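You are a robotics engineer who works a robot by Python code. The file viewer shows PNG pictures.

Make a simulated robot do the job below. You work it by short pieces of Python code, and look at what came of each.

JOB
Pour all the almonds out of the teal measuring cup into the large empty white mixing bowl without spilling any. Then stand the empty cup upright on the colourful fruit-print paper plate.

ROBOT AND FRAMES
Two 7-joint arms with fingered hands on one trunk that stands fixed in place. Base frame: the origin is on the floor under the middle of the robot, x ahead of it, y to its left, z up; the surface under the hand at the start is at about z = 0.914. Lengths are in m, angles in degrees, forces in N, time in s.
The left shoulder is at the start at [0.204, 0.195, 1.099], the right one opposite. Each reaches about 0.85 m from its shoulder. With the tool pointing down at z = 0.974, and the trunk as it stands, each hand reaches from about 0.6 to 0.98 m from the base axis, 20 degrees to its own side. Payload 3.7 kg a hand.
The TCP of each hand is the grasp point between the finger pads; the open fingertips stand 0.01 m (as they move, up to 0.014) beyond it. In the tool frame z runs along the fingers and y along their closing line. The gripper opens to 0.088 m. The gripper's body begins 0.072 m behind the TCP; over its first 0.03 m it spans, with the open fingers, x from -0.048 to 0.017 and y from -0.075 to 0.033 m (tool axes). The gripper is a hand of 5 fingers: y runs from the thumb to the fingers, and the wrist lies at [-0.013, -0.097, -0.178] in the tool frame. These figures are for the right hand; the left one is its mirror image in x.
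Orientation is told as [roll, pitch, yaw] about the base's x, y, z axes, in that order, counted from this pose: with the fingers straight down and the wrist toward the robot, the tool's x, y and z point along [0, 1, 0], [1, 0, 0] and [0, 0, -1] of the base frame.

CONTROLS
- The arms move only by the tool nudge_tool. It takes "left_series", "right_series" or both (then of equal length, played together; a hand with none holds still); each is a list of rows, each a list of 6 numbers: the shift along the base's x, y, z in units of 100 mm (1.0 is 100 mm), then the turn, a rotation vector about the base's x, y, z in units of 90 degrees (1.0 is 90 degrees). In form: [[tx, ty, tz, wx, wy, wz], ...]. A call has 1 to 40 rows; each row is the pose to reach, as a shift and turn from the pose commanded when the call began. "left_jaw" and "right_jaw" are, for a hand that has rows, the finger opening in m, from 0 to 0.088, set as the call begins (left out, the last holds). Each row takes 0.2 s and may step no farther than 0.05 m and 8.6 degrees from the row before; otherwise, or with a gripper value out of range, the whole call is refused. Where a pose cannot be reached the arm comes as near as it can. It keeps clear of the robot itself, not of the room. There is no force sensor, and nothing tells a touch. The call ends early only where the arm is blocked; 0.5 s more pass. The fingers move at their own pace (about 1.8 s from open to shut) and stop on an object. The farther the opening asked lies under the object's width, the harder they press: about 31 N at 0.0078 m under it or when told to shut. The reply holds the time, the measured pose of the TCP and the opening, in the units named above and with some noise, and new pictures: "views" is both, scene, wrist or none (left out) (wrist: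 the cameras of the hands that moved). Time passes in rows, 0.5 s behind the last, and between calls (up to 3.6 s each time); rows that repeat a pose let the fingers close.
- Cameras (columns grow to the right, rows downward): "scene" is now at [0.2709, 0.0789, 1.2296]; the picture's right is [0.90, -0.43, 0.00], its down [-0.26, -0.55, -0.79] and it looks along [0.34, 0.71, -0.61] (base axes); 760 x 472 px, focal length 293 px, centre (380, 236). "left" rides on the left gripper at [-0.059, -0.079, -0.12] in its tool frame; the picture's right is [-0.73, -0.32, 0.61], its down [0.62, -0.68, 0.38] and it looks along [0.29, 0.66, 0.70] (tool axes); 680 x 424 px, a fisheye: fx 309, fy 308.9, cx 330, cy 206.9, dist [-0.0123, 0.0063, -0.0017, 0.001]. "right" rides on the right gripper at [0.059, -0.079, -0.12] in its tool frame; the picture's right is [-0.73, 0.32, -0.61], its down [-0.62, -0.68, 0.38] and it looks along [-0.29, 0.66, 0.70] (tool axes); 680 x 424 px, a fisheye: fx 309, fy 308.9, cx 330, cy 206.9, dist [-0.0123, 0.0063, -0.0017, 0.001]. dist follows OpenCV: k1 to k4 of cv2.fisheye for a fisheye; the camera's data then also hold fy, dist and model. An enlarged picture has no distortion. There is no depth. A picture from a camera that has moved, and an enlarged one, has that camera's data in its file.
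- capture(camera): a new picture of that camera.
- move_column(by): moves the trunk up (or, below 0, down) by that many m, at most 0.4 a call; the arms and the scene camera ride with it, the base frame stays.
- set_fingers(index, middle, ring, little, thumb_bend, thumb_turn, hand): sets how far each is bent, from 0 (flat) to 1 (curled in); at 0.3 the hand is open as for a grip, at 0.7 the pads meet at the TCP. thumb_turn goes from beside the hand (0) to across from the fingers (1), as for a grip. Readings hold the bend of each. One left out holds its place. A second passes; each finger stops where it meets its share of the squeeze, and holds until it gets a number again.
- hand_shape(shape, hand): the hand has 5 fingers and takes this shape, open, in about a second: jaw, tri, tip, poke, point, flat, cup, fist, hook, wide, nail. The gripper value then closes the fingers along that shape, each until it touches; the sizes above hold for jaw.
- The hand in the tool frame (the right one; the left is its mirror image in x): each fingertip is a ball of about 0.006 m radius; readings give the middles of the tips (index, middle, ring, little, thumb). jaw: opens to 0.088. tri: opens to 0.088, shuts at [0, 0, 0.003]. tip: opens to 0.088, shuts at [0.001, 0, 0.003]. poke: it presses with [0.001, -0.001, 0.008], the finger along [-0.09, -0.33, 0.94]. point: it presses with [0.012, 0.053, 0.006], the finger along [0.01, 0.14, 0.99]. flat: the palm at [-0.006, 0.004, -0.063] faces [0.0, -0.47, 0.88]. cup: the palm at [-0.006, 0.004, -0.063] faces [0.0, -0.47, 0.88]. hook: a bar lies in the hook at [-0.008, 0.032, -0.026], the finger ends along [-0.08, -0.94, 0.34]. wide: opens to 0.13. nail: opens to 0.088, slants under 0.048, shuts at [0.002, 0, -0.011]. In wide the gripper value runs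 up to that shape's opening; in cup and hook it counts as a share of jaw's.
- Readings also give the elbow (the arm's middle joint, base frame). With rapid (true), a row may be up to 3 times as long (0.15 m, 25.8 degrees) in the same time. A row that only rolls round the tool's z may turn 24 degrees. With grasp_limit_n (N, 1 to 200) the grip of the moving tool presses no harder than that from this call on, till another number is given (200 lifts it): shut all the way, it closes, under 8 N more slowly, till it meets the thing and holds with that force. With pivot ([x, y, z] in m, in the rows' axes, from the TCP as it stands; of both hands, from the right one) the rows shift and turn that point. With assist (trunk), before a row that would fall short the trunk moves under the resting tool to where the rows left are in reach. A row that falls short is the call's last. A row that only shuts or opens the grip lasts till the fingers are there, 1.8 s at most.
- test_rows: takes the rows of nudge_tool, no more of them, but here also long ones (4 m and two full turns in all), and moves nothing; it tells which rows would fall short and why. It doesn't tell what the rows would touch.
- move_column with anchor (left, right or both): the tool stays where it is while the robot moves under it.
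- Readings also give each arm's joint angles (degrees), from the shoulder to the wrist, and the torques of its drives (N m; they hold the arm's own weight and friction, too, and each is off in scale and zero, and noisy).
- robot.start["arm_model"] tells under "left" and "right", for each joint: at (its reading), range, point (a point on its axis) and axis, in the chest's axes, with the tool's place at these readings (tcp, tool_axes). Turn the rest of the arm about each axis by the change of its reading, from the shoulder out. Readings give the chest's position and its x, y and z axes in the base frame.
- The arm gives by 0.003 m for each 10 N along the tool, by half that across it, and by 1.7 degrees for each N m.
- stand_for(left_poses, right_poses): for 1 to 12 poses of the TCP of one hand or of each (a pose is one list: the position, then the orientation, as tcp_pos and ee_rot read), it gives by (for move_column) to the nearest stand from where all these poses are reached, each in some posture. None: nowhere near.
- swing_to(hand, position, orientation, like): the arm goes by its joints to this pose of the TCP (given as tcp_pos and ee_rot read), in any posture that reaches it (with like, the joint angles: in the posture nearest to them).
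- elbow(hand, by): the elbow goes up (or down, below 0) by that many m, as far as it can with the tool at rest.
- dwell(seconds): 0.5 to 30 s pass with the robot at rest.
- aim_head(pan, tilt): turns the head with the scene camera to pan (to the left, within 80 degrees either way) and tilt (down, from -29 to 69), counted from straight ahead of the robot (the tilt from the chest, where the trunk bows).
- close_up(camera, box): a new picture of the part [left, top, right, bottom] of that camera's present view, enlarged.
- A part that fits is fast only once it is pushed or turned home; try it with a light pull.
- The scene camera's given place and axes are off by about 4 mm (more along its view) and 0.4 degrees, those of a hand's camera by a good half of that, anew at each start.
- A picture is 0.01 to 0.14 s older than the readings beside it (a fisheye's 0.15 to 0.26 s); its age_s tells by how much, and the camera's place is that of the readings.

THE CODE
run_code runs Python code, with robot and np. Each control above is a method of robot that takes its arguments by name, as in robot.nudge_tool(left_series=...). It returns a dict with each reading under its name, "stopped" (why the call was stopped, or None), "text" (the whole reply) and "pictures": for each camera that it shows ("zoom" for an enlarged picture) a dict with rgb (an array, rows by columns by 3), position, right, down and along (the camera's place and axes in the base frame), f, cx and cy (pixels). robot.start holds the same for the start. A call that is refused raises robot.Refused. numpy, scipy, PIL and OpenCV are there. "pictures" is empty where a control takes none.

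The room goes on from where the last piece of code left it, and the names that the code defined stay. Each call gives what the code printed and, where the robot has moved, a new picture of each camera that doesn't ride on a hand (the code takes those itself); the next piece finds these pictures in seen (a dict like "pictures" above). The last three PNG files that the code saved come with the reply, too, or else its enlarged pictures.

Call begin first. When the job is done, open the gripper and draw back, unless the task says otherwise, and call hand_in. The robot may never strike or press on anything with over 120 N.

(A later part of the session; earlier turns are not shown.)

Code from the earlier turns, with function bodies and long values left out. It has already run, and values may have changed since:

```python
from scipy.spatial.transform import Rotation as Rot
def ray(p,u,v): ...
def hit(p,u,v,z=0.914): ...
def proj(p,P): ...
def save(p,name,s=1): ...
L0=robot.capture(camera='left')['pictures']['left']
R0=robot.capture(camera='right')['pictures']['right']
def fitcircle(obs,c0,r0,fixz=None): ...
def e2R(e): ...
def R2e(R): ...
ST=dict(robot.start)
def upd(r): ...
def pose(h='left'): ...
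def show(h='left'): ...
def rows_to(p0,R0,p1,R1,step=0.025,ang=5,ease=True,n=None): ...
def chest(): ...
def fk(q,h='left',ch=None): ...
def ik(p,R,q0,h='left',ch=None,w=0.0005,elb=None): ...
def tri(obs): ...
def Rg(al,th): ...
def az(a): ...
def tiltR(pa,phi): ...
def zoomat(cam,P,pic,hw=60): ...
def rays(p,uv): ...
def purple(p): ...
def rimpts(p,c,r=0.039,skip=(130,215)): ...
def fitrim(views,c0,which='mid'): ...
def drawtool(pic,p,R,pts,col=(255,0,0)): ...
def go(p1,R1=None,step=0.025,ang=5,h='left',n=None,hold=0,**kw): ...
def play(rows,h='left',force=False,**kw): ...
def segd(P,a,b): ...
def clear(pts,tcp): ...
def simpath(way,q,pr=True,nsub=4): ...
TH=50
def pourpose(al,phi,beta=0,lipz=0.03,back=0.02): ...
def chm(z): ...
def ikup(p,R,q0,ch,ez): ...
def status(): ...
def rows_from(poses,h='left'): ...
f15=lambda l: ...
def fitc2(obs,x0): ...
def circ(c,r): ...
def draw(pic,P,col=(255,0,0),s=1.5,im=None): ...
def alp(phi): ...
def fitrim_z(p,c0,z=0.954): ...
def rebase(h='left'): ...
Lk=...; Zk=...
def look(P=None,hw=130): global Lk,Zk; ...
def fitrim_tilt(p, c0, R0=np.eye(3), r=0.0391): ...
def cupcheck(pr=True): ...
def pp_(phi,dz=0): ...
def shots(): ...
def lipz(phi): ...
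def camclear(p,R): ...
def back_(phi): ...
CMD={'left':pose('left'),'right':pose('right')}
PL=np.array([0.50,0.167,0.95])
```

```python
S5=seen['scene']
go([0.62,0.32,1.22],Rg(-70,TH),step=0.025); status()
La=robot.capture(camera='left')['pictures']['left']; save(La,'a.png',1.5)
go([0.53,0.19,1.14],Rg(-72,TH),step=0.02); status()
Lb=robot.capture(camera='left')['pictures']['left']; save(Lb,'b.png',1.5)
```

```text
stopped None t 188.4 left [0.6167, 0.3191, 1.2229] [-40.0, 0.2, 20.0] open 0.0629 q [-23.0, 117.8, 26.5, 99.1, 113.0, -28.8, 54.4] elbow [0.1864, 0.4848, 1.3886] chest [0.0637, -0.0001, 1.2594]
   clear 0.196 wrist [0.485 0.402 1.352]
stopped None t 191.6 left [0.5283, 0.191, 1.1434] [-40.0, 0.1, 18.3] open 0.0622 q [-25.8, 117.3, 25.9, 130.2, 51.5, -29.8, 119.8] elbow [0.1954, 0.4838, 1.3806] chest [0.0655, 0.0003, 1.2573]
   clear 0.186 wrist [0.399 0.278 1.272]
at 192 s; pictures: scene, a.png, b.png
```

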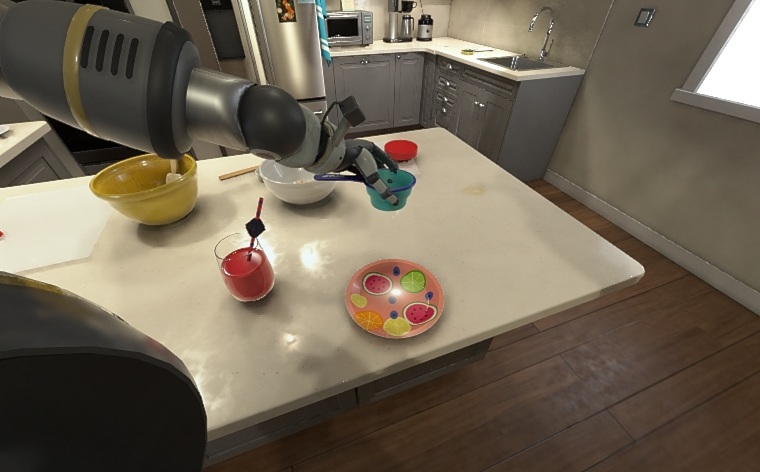

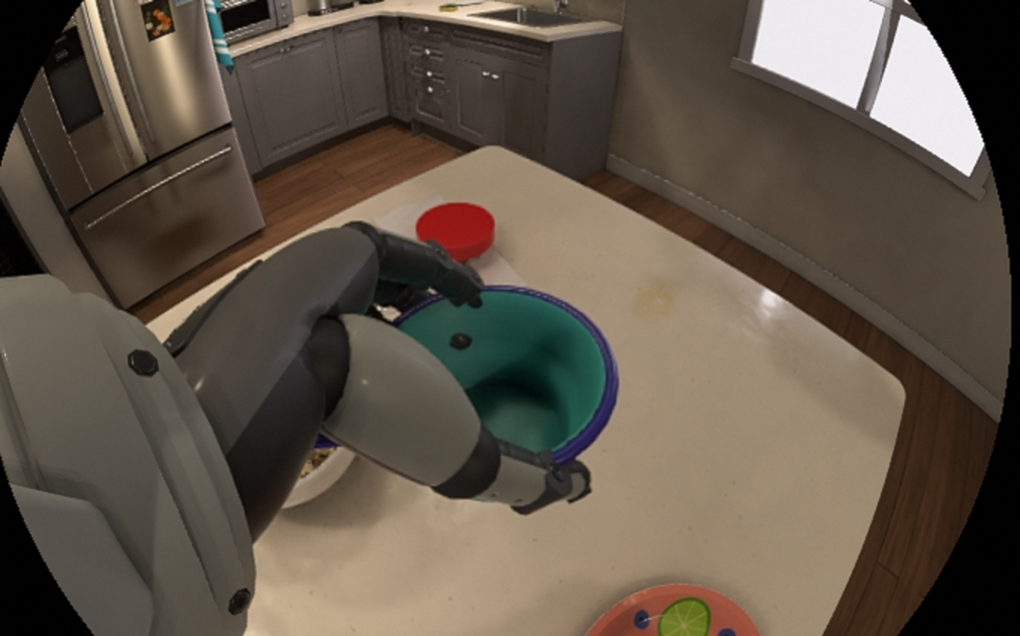

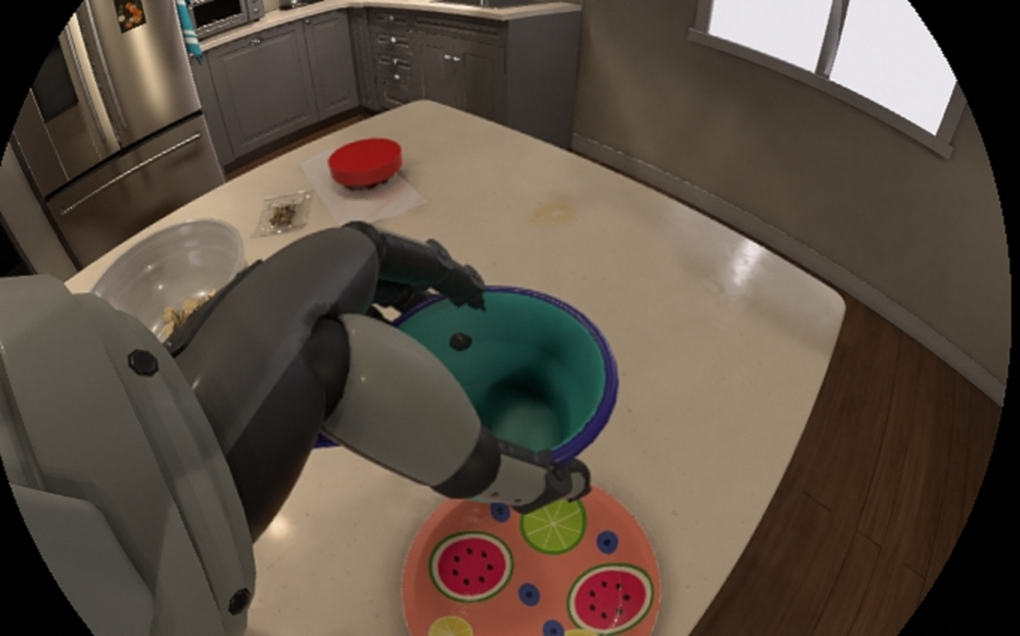

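```python
print('mid berry',tri([(Lb,529/1.5,595/1.5),(L0,513,134),(R0,149,242)]))
print('plate',fitc2([(Lb,f15([(402,590),(420,525),(450,497),(600,490),(640,525),(661,585),(652,632)])),(L0,[(462,132),(510,89),(561,130),(513,175)]),(R0,[(94,240),(148,184),(209,240),(155,300)])],[.5,.166,.935,.095]))
r=upd(robot.elbow(hand='left',by=-0.17)); show(); status()
go([0.51,0.165,1.04],step=0.015); status()
Lc=robot.capture(camera='left')['pictures']['left']; save(Lc,'b.png',1.5)
```

```text
mid berry (array([0.494 , 0.171 , 0.9211]), [[-0.1, 0.9], [0.1, 0.2], [0.6, -0.6]])
plate (array([0.4987, 0.1694, 0.9338, 0.0942]), array([-2.2,  0.8, -0.1, -0.1,  0.5,  0.3, -0.8,  1.4,  0.5, -0.6,  0. ,  0.6, -3.8, -0.7,  0.8]))
stopped None t 193.3 left [0.5298, 0.1913, 1.1418] [-40.0, 0.1, 18.3] open 0.0621 q [-65.6, 105.1, 72.1, 129.7, 57.7, -45.2, 102.0] elbow [0.1933, 0.5096, 1.2879] chest [0.062, -0.0, 1.262]
   clear 0.185 wrist [0.398 0.278 1.272]
stopped None t 196.0 left [0.5075, 0.1655, 1.0439] [-40.1, 0.0, 18.1] open 0.062 q [-60.4, 113.1, 44.9, 132.7, 22.5, -38.6, 134.5] elbow [0.2299, 0.4926, 1.2989] chest [0.0629, 0.0012, 1.2594]
   clear 0.164 wrist [0.378 0.255 1.171]
at 196 s; pictures: scene, b.png
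```

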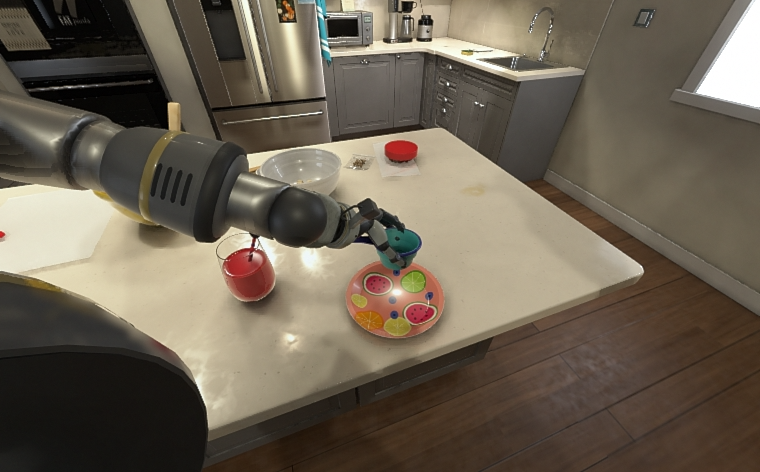

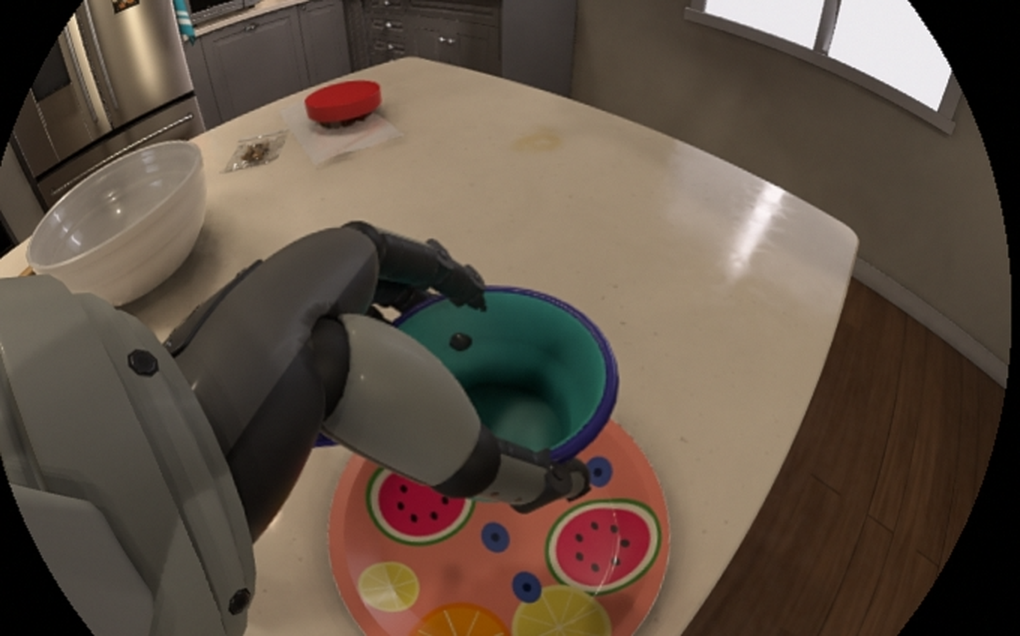

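```python
print('mid berry',tri([(Lb,529/1.5,595/1.5),(L0,513,134),(Lc,495/1.5,537/1.5)]))
c,n=cupcheck(); p,R=pose(); C_T=R.T@(c-p); N_T=R.T@n
def level(al):
    R=Rg(al,TH); n=R@N_T; ax=np.cross(n,[0,0,1.]); return Rot.from_rotvec(ax/np.linalg.norm(ax)*np.arccos(n[2])*0.8).as_matrix()@R
PC=np.array([0.4987,0.1694,0.919])
def placepose(al,h):
    R=level(al); return PC+[0,0,0.0395+h]-R@C_T,R
rebase()
for al in (-72,-80,-88):
    pp,RR=placepose(al,0.0); print(al,pp,R2e(RR))
    print(robot.test_rows(left_series=rows_to(*CMD['left'],pp,RR,step=0.01))['text'])
    simpath([('now',)+pose(),('d',pp,RR)],np.array(ST['left_joint angles']))
```

```text
mid berry (array([0.4946, 0.1705, 0.9201]), [[0.3, 0.5], [0.2, 0.2], [-0.5, -1.2]])
cup in tool [-0.0038  0.0063 -0.0105] [-0.6491  0.0846 -0.756 ] turned 2.1 world [0.5123 0.1712 1.0544] [0.0834 0.0172 0.9964] 0.1 35 bend [0.37, 0.41, 0.46, 0.25, 0.38, 0.95]
-72 [0.4946 0.1639 0.9477] [-40.5181  -3.8818  18.0176]
every row is in reach
left fingertips at the last pose, as now bent (base frame): [[0.537, 0.17, 0.952], [0.529, 0.182, 0.94], [0.521, 0.191, 0.931], [0.532, 0.217, 0.94], [0.464, 0.145, 0.946]]
d [-65. 127.  26. 128. -15. -45. 171.] 0.68 elb [0.29 0.45 1.3 ] wr [0.36 0.25 1.08] clear 0.147
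-80 [0.4939 0.1645 0.9477] [-40.5181  -3.8818  10.0176]
every row is in reach
left fingertips at the last pose, as now bent (base frame): [[0.536, 0.164, 0.952], [0.531, 0.177, 0.94], [0.523, 0.187, 0.931], [0.538, 0.212, 0.94], [0.461, 0.15, 0.946]]
d [-65. 125.  26. 125. -23. -35. 171.] 0.35 elb [0.28 0.46 1.3 ] wr [0.37 0.27 1.07] clear 0.135
-88 [0.4932 0.1652 0.9477] [-40.5181  -3.8818   2.0176]
every row is in reach
left fingertips at the last pose, as now bent (base frame): [[0.535, 0.159, 0.952], [0.532, 0.173, 0.94], [0.526, 0.184, 0.931], [0.543, 0.206, 0.94], [0.458, 0.156, 0.946]]
d [-65. 122.  28. 122. -29. -24. 171.] 0.45 elb [0.27 0.47 1.29] wr [0.38 0.28 1.07] clear 0.12
at 196 s; pictures: scene, 230_zoom.png
```

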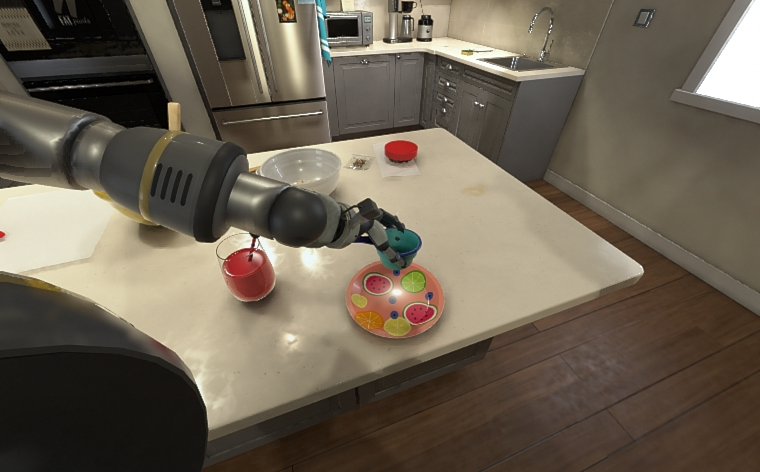

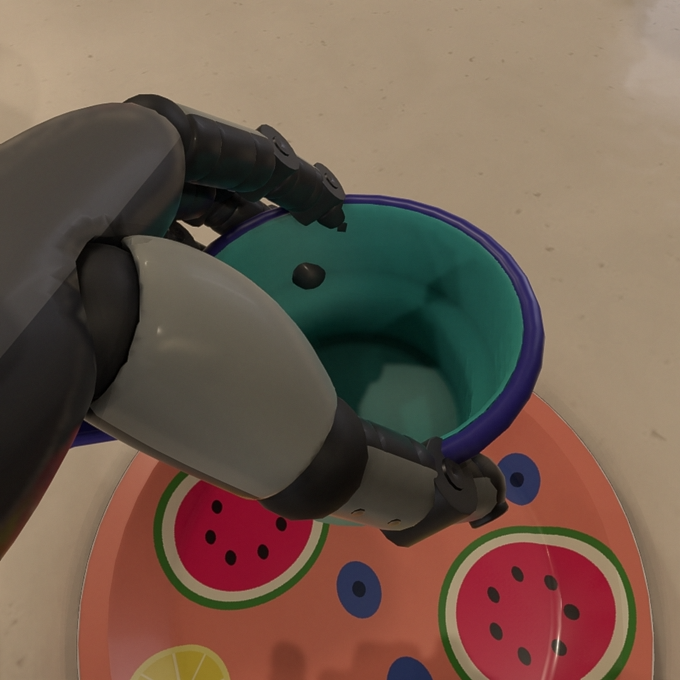

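```python
C_T=np.array([-0.003,0.0045,-0.0125]); N_T=np.array([-0.637,0.065,-0.768]); N_T/=np.linalg.norm(N_T)
PC=np.array([0.4987,0.1694,0.920])
go(*placepose(-74,0.04),step=0.012); status()
rebase(); go(*placepose(-74,0.010),step=0.006); status(); print(ST['left_joint torques'])
c,n=cupcheck(); save(Lk,'l.png',1.5)
save(robot.close_up(camera='scene',box=[325,240,465,345])['pictures']['zoom'],'b.png')
```

```text
stopped None t 197.9 left [0.4975, 0.1621, 0.985] [-39.5, -2.9, 16.1] open 0.0623 q [-65.2, 118.5, 35.9, 130.7, -2.6, -39.2, 153.3] elbow [0.2566, 0.4796, 1.288] chest [0.0631, -0.0005, 1.2595]
   clear 0.153 wrist [0.364 0.252 1.11 ]
stopped None t 199.6 left [0.4972, 0.1644, 0.9594] [-39.6, -3.0, 15.8] open 0.0623 q [-67.7, 122.3, 32.3, 128.0, -11.4, -40.4, 162.5] elbow [0.2764, 0.4677, 1.2879] chest [0.0629, -0.0006, 1.2596]
   clear 0.146 wrist [0.363 0.253 1.082]
[13.07, 2.56, 6.2, 0.74, -0.58, -0.21, 0.01]
Traceback (most recent call last):
  File "code48", line 6, in <module>
    c,n=cupcheck(); save(Lk,'l.png',1.5)
        ~~~~~~~~^^
  File "code35", line 7, in cupcheck
    c,n,sd,k=fitrim_tilt(Zk,p+R@C_T,np.stack([f0,np.cross(n0,f0),n0],1))
             ~~~~~~~~~~~^^^^^^^^^^^^^^^^^^^^^^^^^^^^^^^^^^^^^^^^^^^^^^^^
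  File "code34", line 16, in fitrim_tilt
    d=rays(p,uvs); o=p['position']
  File "code13", line 3, in rays
    uv=np.asarray(uv,float); x=(uv[:,0]-p['cx'])/p['f']; y=(uv[:,1]-p['cy'])/p['f']
                                ~~^^^^^
IndexError: too many indices for array: array is 1-dimensional, but 2 were indexed
at 200 s; pictures: scene, 240_zoom.png
```

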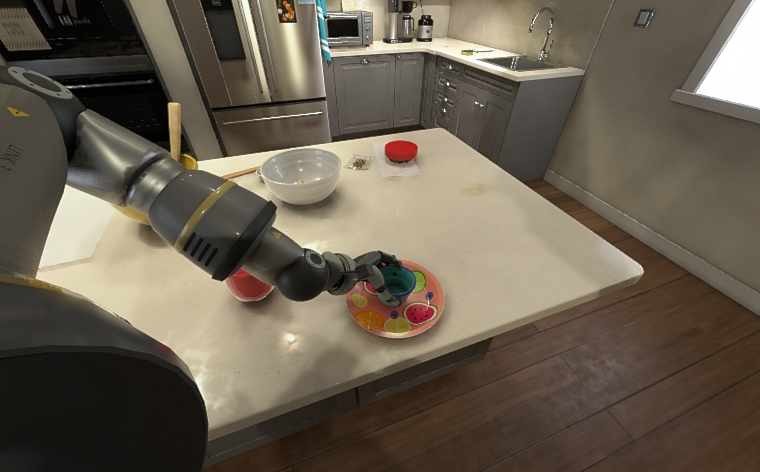

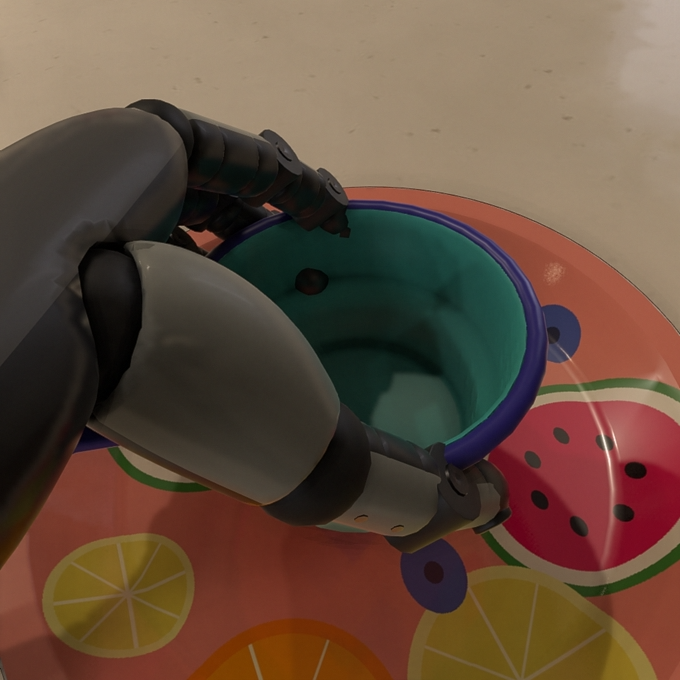

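```python
t0=np.array(ST['left_joint torques']); rebase(); p0,R0_=CMD['left']
for k in range(1,9):
    go(p0-[0,0,0.002*k],n=2)
    t=np.array(ST['left_joint torques']); print('   dT',(t-t0).round(2),ST['left_bend'])
    if abs(t[5]-t0[5])>0.3 or abs(t[4]-t0[4])>0.3 or abs(t[6]-t0[6])>0.25: break
look(); save(Zk,'a.png')
save(robot.close_up(camera='scene',box=[325,240,465,345])['pictures']['zoom'],'b.png')
```

```text
stopped None t 200.2 left [0.4954, 0.1634, 0.9578] [-39.6, -3.0, 15.8] open 0.0623 q [-67.3, 123.1, 31.5, 127.8, -12.1, -40.7, 163.7] elbow [0.276, 0.4644, 1.2876] chest [0.063, -0.0006, 1.2594]
   dT [-0.12 -0.13  0.52 -0.17 -0.03 -0.02  0.  ] [0.37, 0.41, 0.46, 0.25, 0.38, 0.95]
stopped None t 200.9 left [0.4969, 0.1632, 0.9547] [-39.6, -3.0, 15.8] open 0.0623 q [-66.9, 124.0, 30.3, 127.6, -13.3, -41.0, 165.6] elbow [0.2791, 0.4598, 1.2892] chest [0.0629, -0.0006, 1.2594]
   dT [ 0.01  0.16 -0.23 -0.17 -0.01  0.06  0.04] [0.37, 0.41, 0.46, 0.25, 0.38, 0.95]
stopped None t 201.7 left [0.4952, 0.1631, 0.9532] [-39.6, -3.0, 15.8] open 0.0623 q [-66.5, 124.4, 29.7, 127.7, -13.8, -41.3, 166.3] elbow [0.2823, 0.4599, 1.2911] chest [0.0643, -0.0001, 1.2574]
   dT [ 0.46 -0.65  0.04  0.24  0.14  0.01 -0.04] [0.37, 0.41, 0.46, 0.25, 0.38, 0.95]
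stopped None t 202.5 left [0.4961, 0.1645, 0.9509] [-39.6, -3.0, 15.8] open 0.0623 q [-67.7, 124.4, 30.0, 127.0, -14.6, -41.2, 166.7] elbow [0.2823, 0.461, 1.2899] chest [0.0631, -0.0011, 1.2605]
   dT [ 0.89 -0.29 -0.08  0.26  0.11  0.02 -0.05] [0.37, 0.41, 0.46, 0.25, 0.38, 0.95]
stopped None t 203.2 left [0.4942, 0.1638, 0.9485] [-39.5, -2.9, 16.1] open 0.0623 q [-67.6, 124.9, 29.4, 127.0, -15.3, -41.6, 167.7] elbow [0.2836, 0.4602, 1.2895] chest [0.0626, -0.0011, 1.2605]
   dT [ 0.07  0.06 -0.35 -0.15 -0.07 -0.06  0.02] [0.37, 0.41, 0.46, 0.25, 0.38, 0.95]
stopped None t 203.6 left [0.4944, 0.1645, 0.9482] [-39.6, -2.9, 16.1] open 0.0623 q [-67.6, 125.2, 29.1, 126.8, -15.7, -41.7, 168.3] elbow [0.2857, 0.4591, 1.2868] chest [0.0626, -0.0011, 1.2605]
   dT [ 0.16 -0.04 -0.39 -0.02 -0.01 -0.02  0.01] [0.37, 0.41, 0.46, 0.25, 0.38, 0.95]
stopped None t 204.2 left [0.4951, 0.1633, 0.945] [-39.6, -2.9, 16.1] open 0.0623 q [-67.6, 126.0, 28.4, 126.5, -16.6, -42.0, 169.7] elbow [0.288, 0.4588, 1.2897] chest [0.0624, -0.0005, 1.2604]
   dT [-0.29 -0.17 -1.21 -0.07  0.22  0.06 -0.04] [0.37, 0.41, 0.46, 0.25, 0.38, 0.95]
stopped None t 204.8 left [0.4951, 0.163, 0.9445] [-39.5, -3.1, 16.0] open 0.0623 q [-67.4, 126.6, 27.9, 126.5, -17.2, -42.4, 170.5] elbow [0.2907, 0.4562, 1.2948] chest [0.062, -0.0005, 1.2604]
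   dT [-1.6   0.02 -2.37 -0.18  0.53  0.22 -0.03] [0.37, 0.41, 0.46, 0.25, 0.38, 0.95]
at 205 s; pictures: scene, a.png, b.png
```

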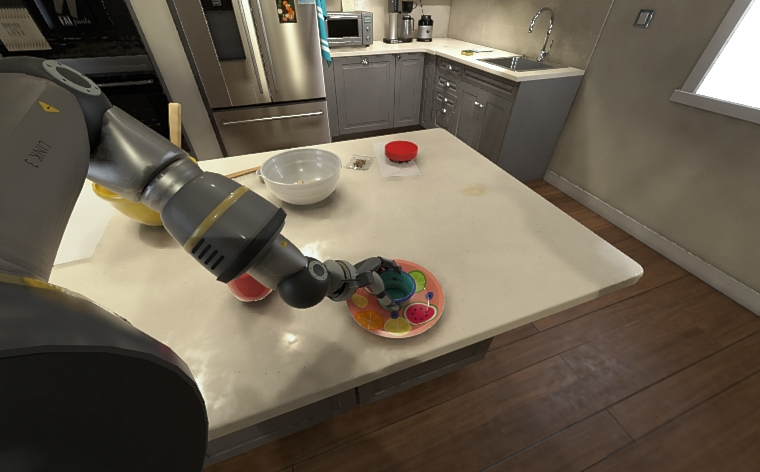

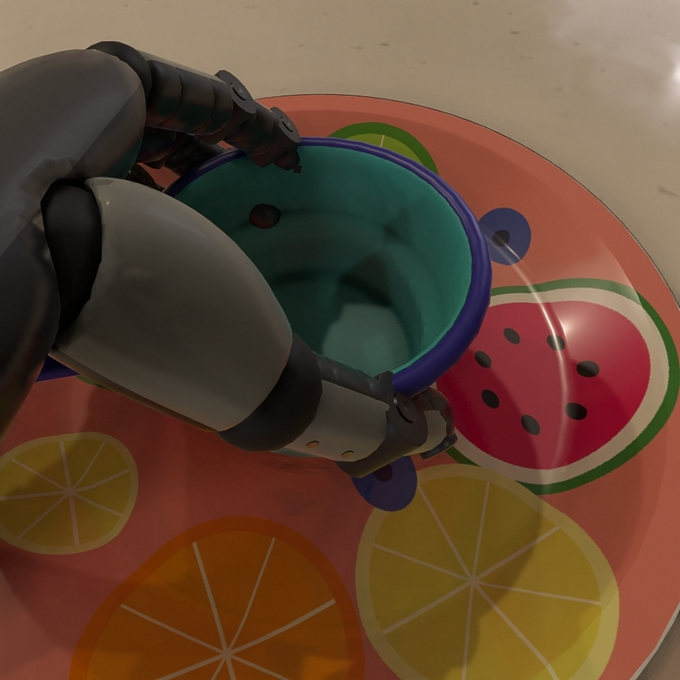

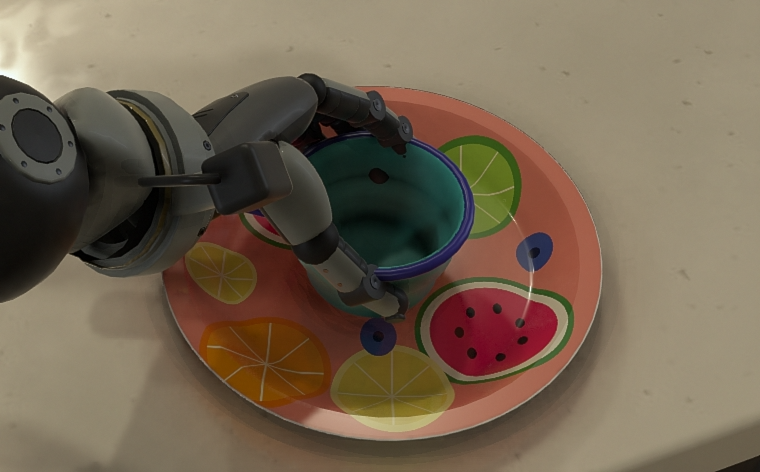

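```python
print(ST['left_shape'])
go(CMD['left'][0]+[0,0,0.001],n=1)
r=upd(robot.set_fingers(index=0.3,middle=0.3,ring=0.3,thumb_bend=0.3,hand='left')); print(ST['left_bend'],ST['left_fingertips'])
r=upd(robot.nudge_tool(left_series=[[0]*6]*4,left_jaw=0.11)); show(); print(ST['left_shape'],ST['left_bend'],ST['left_fingertips'])
look(); save(Zk,'a.png')
save(robot.close_up(camera='scene',box=[325,240,465,345])['pictures']['zoom'],'b.png')
```

```text
fingers
stopped None t 205.4 left [0.4949, 0.1629, 0.9447] [-39.5, -3.1, 16.1] open 0.0621 q [-66.1, 127.3, 26.7, 126.9, -17.3, -42.9, 171.5] elbow [0.2944, 0.452, 1.2968] chest [0.062, 0.0001, 1.2583]
[0.28, 0.3, 0.3, 0.25, 0.34, 0.95] [[-0.0086, 0.0522, 0.0005], [0.0106, 0.05, 0.0041], [0.0259, 0.0485, 0.0024], [0.0367, 0.0513, -0.0186], [-0.005, -0.0405, 0.0039]]
stopped None t 208.6 left [0.494, 0.1634, 0.945] [-39.8, -3.1, 15.8] open 0.111 q [-66.5, 126.9, 26.9, 126.6, -18.1, -42.3, 171.7] elbow [0.2914, 0.4518, 1.2939] chest [0.0625, 0.0, 1.2583]
wide [0.23, 0.22, 0.21, 0.13, 0.0, 1.0] [[-0.0056, 0.0605, -0.0051], [0.0085, 0.0612, -0.0039], [0.0231, 0.061, -0.0066], [0.0362, 0.0577, -0.0247], [0.0, -0.0607, -0.005]]
at 209 s; pictures: scene, a.png, b.png
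```

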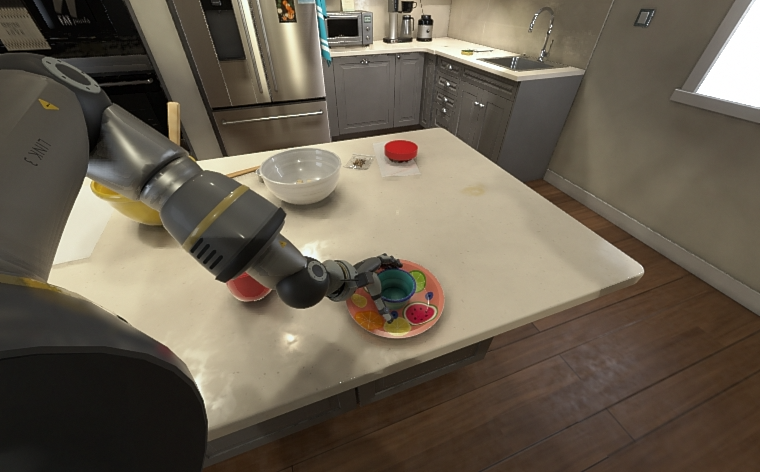

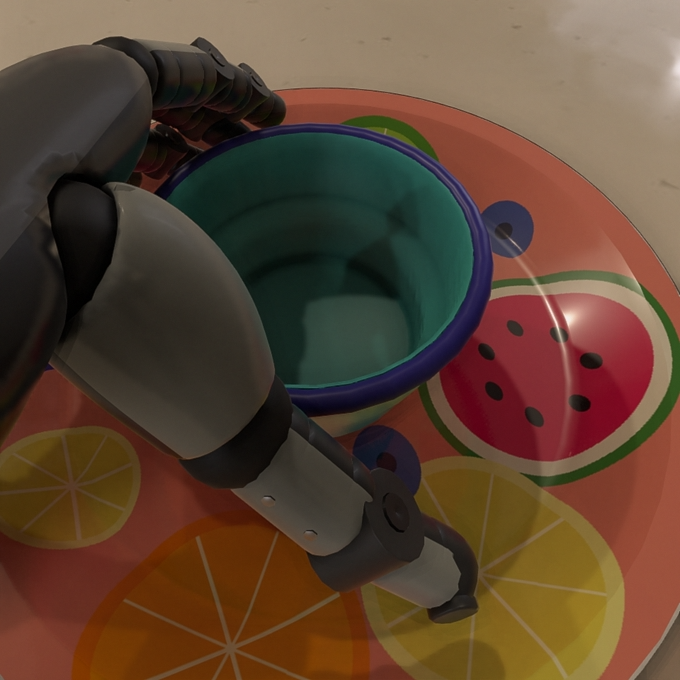

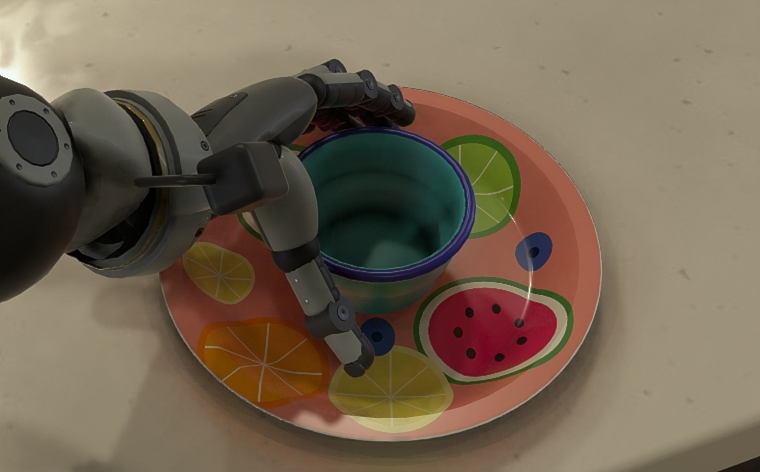

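```python
rebase(); p0=CMD['left'][0]
go(p0+[0,0,0.06],step=0.008); status()
go(p0+[0.02,0,0.24],step=0.02); status()
Ld=robot.capture(camera='left')['pictures']['left']; save(Ld,'l.png',1.5)
save(robot.close_up(camera='scene',box=[325,240,465,345])['pictures']['zoom'],'b.png')
```

```text
stopped None t 211.3 left [0.495, 0.1653, 1.0052] [-39.8, -3.1, 15.8] open 0.111 q [-54.6, 122.0, 26.1, 132.6, -4.8, -38.4, 160.5] elbow [0.2597, 0.4698, 1.3238] chest [0.0622, 0.0, 1.2587]
   clear 0.16 wrist [0.361 0.255 1.127]
stopped None t 214.4 left [0.5162, 0.164, 1.1839] [-39.7, -3.1, 15.8] open 0.1109 q [-13.0, 131.4, 15.3, 133.4, 41.9, -21.8, 139.4] elbow [0.1881, 0.4361, 1.4607] chest [0.0644, 0.0001, 1.2577]
   clear 0.228 wrist [0.383 0.255 1.308]
at 214 s; pictures: scene, l.png, b.png
```

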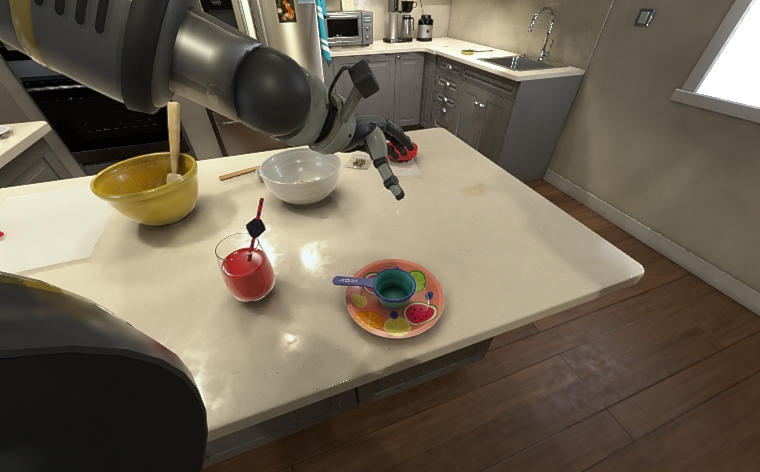

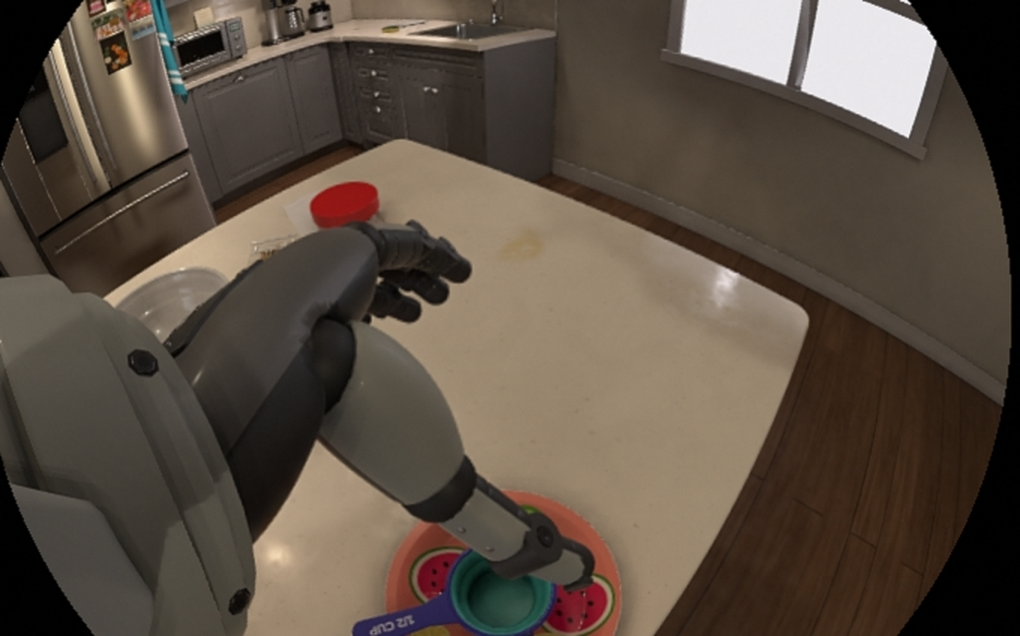

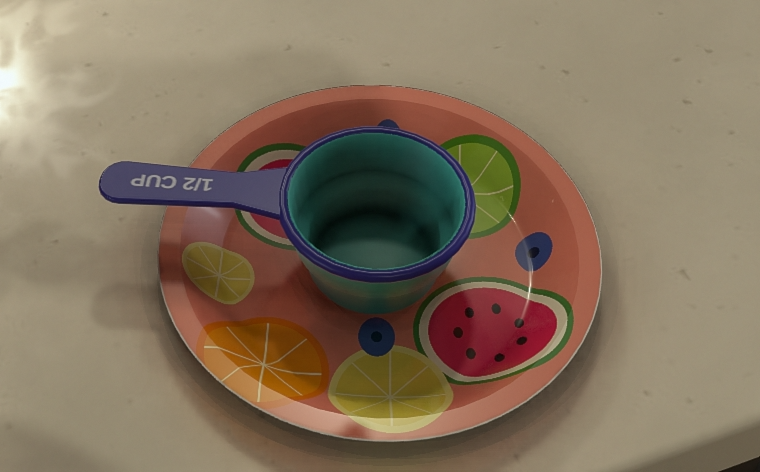

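```python
go([0.52,0.16,1.22],step=0.02)
go([0.56,0.17,1.22],step=0.02)
Ld=robot.capture(camera='left')['pictures']['left']; 
go([0.62,0.34,1.28],Rg(-65,TH),step=0.03); status()
go([0.68,0.52,1.28],Rg(-50,65),step=0.03); status()
Le=robot.capture(camera='left')['pictures']['left']; save(Le,'l.png',1.5)
Ze=zoomat('left',[0.745,0.555,0.93],Le,135); save(Ze,'a.png')
save(robot.close_up(camera='scene',box=[60,110,440,345])['pictures']['zoom'],'b.png')
```

```text
stopped None t 215.5 left [0.5205, 0.1594, 1.2196] [-39.7, -3.1, 15.8] open 0.1109 q [-8.2, 136.2, 14.6, 131.0, 54.0, -17.6, 132.8] elbow [0.1724, 0.4221, 1.4866] chest [0.0642, -0.0001, 1.2582]
stopped None t 216.7 left [0.562, 0.1693, 1.2193] [-39.8, -3.1, 15.7] open 0.1109 q [-14.8, 136.4, 17.9, 122.5, 63.1, -15.3, 121.6] elbow [0.198, 0.4193, 1.4777] chest [0.0626, -0.0009, 1.2593]
stopped None t 219.1 left [0.6204, 0.3392, 1.2791] [-40.1, 0.3, 24.6] open 0.1109 q [-17.4, 120.0, 26.5, 94.6, 115.6, -35.3, 56.5] elbow [0.1805, 0.4769, 1.408] chest [0.0631, -0.0009, 1.2589]
   clear 0.236 wrist [0.481 0.411 1.409]
stopped None t 221.5 left [0.6816, 0.5196, 1.2806] [-25.1, 0.2, 39.7] open 0.1109 q [-37.0, 129.7, 32.5, 52.7, 123.4, -49.7, 36.9] elbow [0.2567, 0.4405, 1.4056] chest [0.0641, 0.0013, 1.2586]
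   clear 0.304 wrist [0.552 0.526 1.437]
at 221 s; pictures: scene, l.png, a.png, b.png
```

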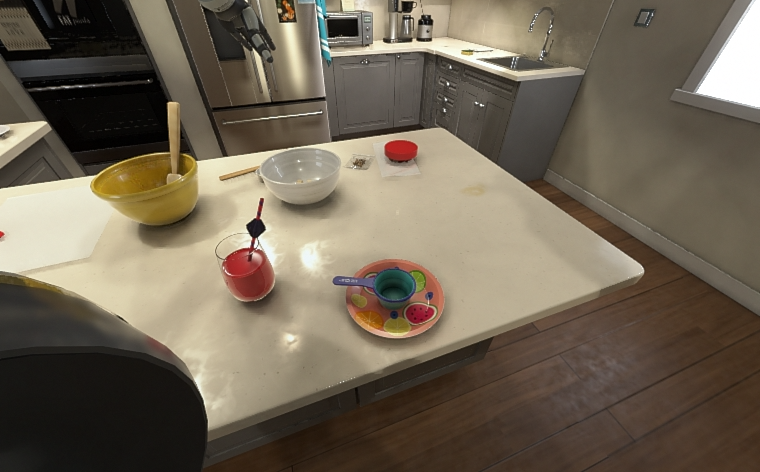

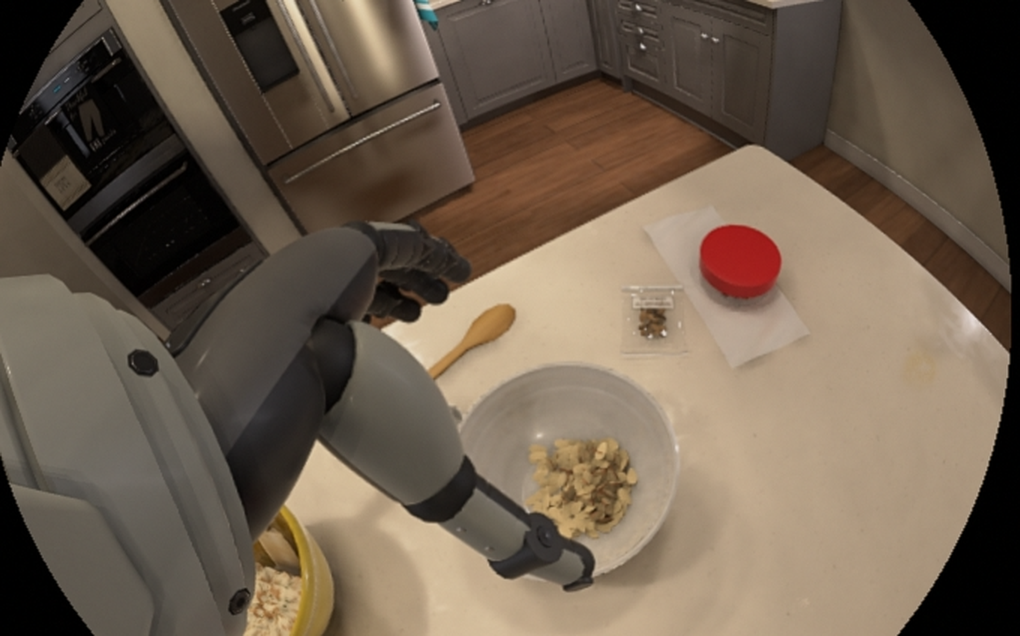

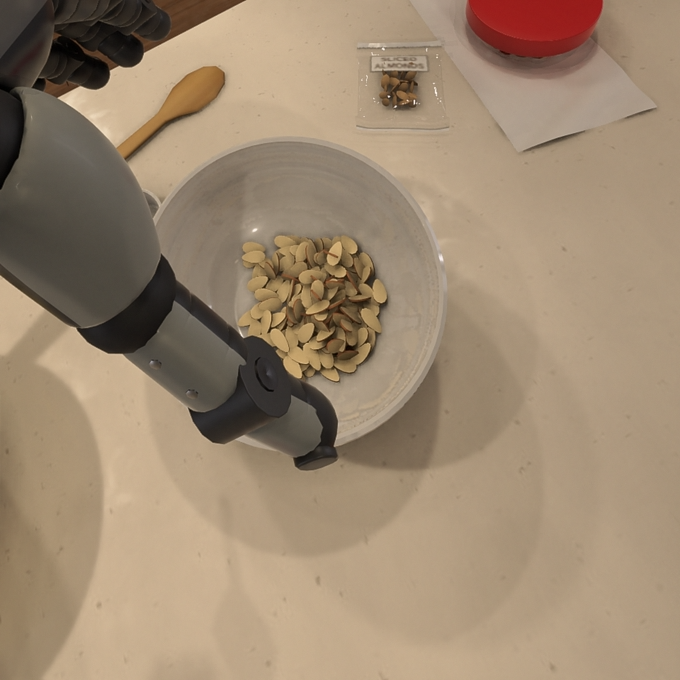

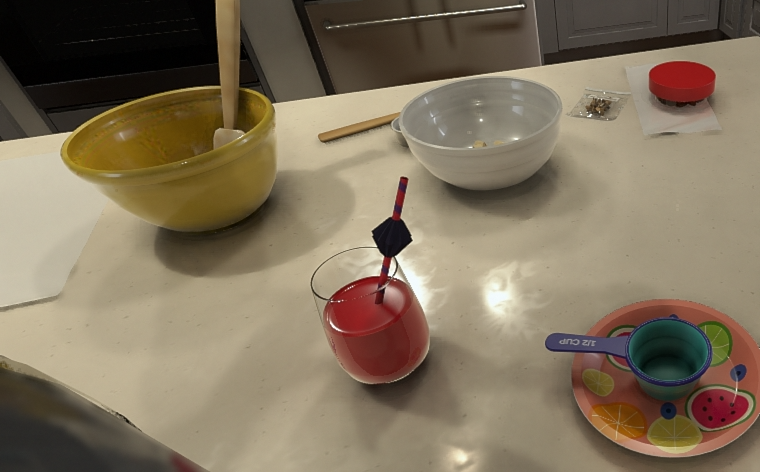

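```python
go([0.42,0.56,1.32],Rg(-25,65),step=0.03); status()
Lf=robot.capture(camera='left')['pictures']['left']; save(Lf,'l.png',1.5)
u,v=proj(Ld,[0.499,0.169,0.95])[0]; print(u,v)
save(Ld['rgb'][int(v-60):min(424,int(v+60)),int(u-80):int(u+80)],'a.png',4)
upd(robot.dwell(seconds=2))
save(robot.close_up(camera='scene',box=[325,240,465,345])['pictures']['zoom'],'b.png')
```

```text
stopped None t 224.5 left [0.4219, 0.5608, 1.3213] [-25.2, 0.0, 65.1] open 0.1109 q [42.1, 124.6, -24.1, 104.1, 95.0, -62.3, 76.9] elbow [0.002, 0.4757, 1.4163] chest [0.0633, 0.0002, 1.2581]
   clear 0.264 wrist [0.302 0.509 1.476]
341.3947135900499 434.9012892715801
at 227 s; pictures: scene, l.png, a.png, b.png
```

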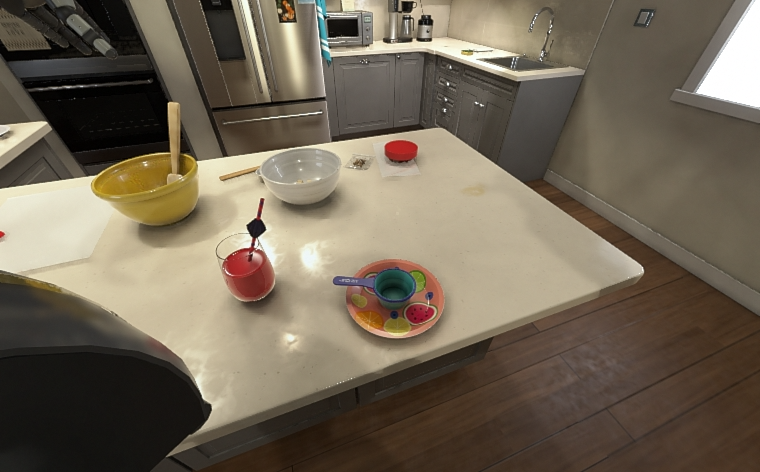

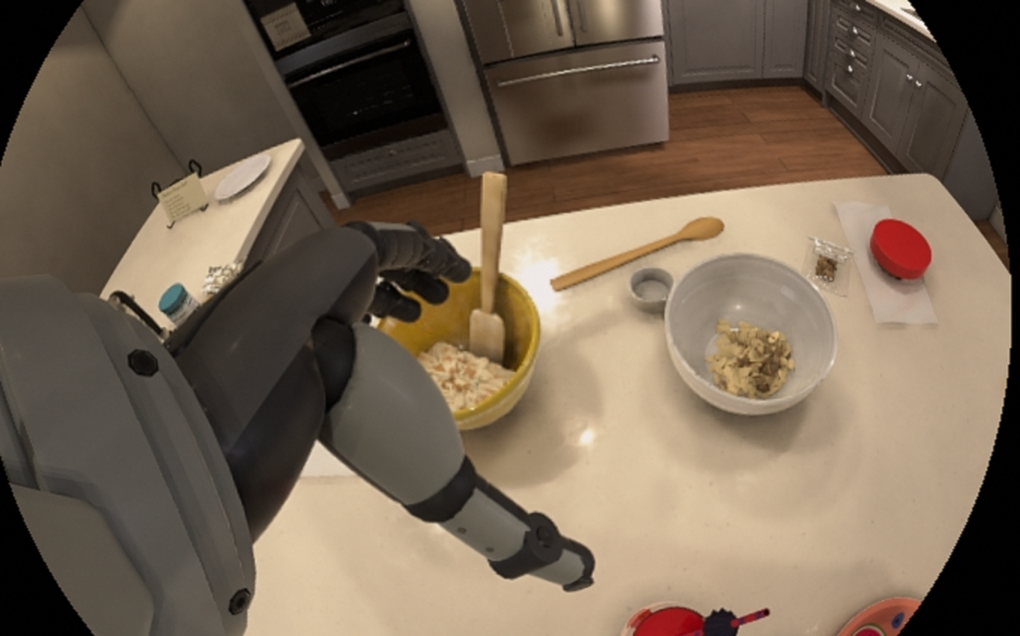

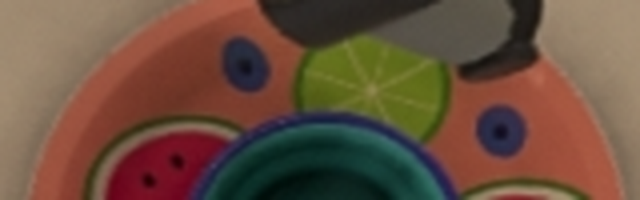

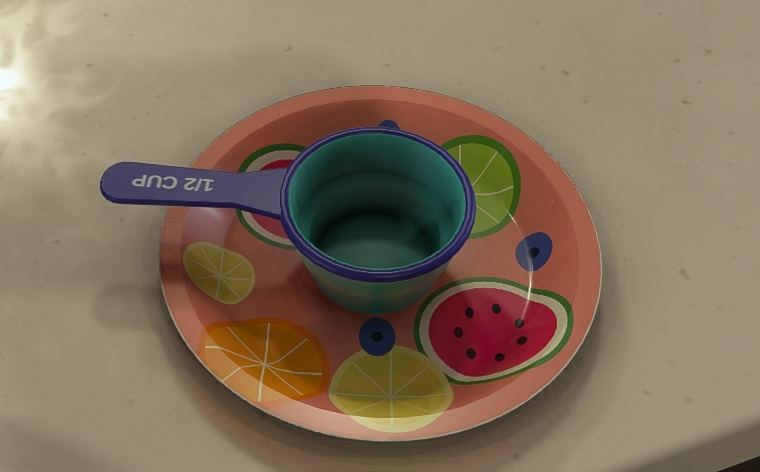

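Request:
hand_in()

```text
Handed in.
```

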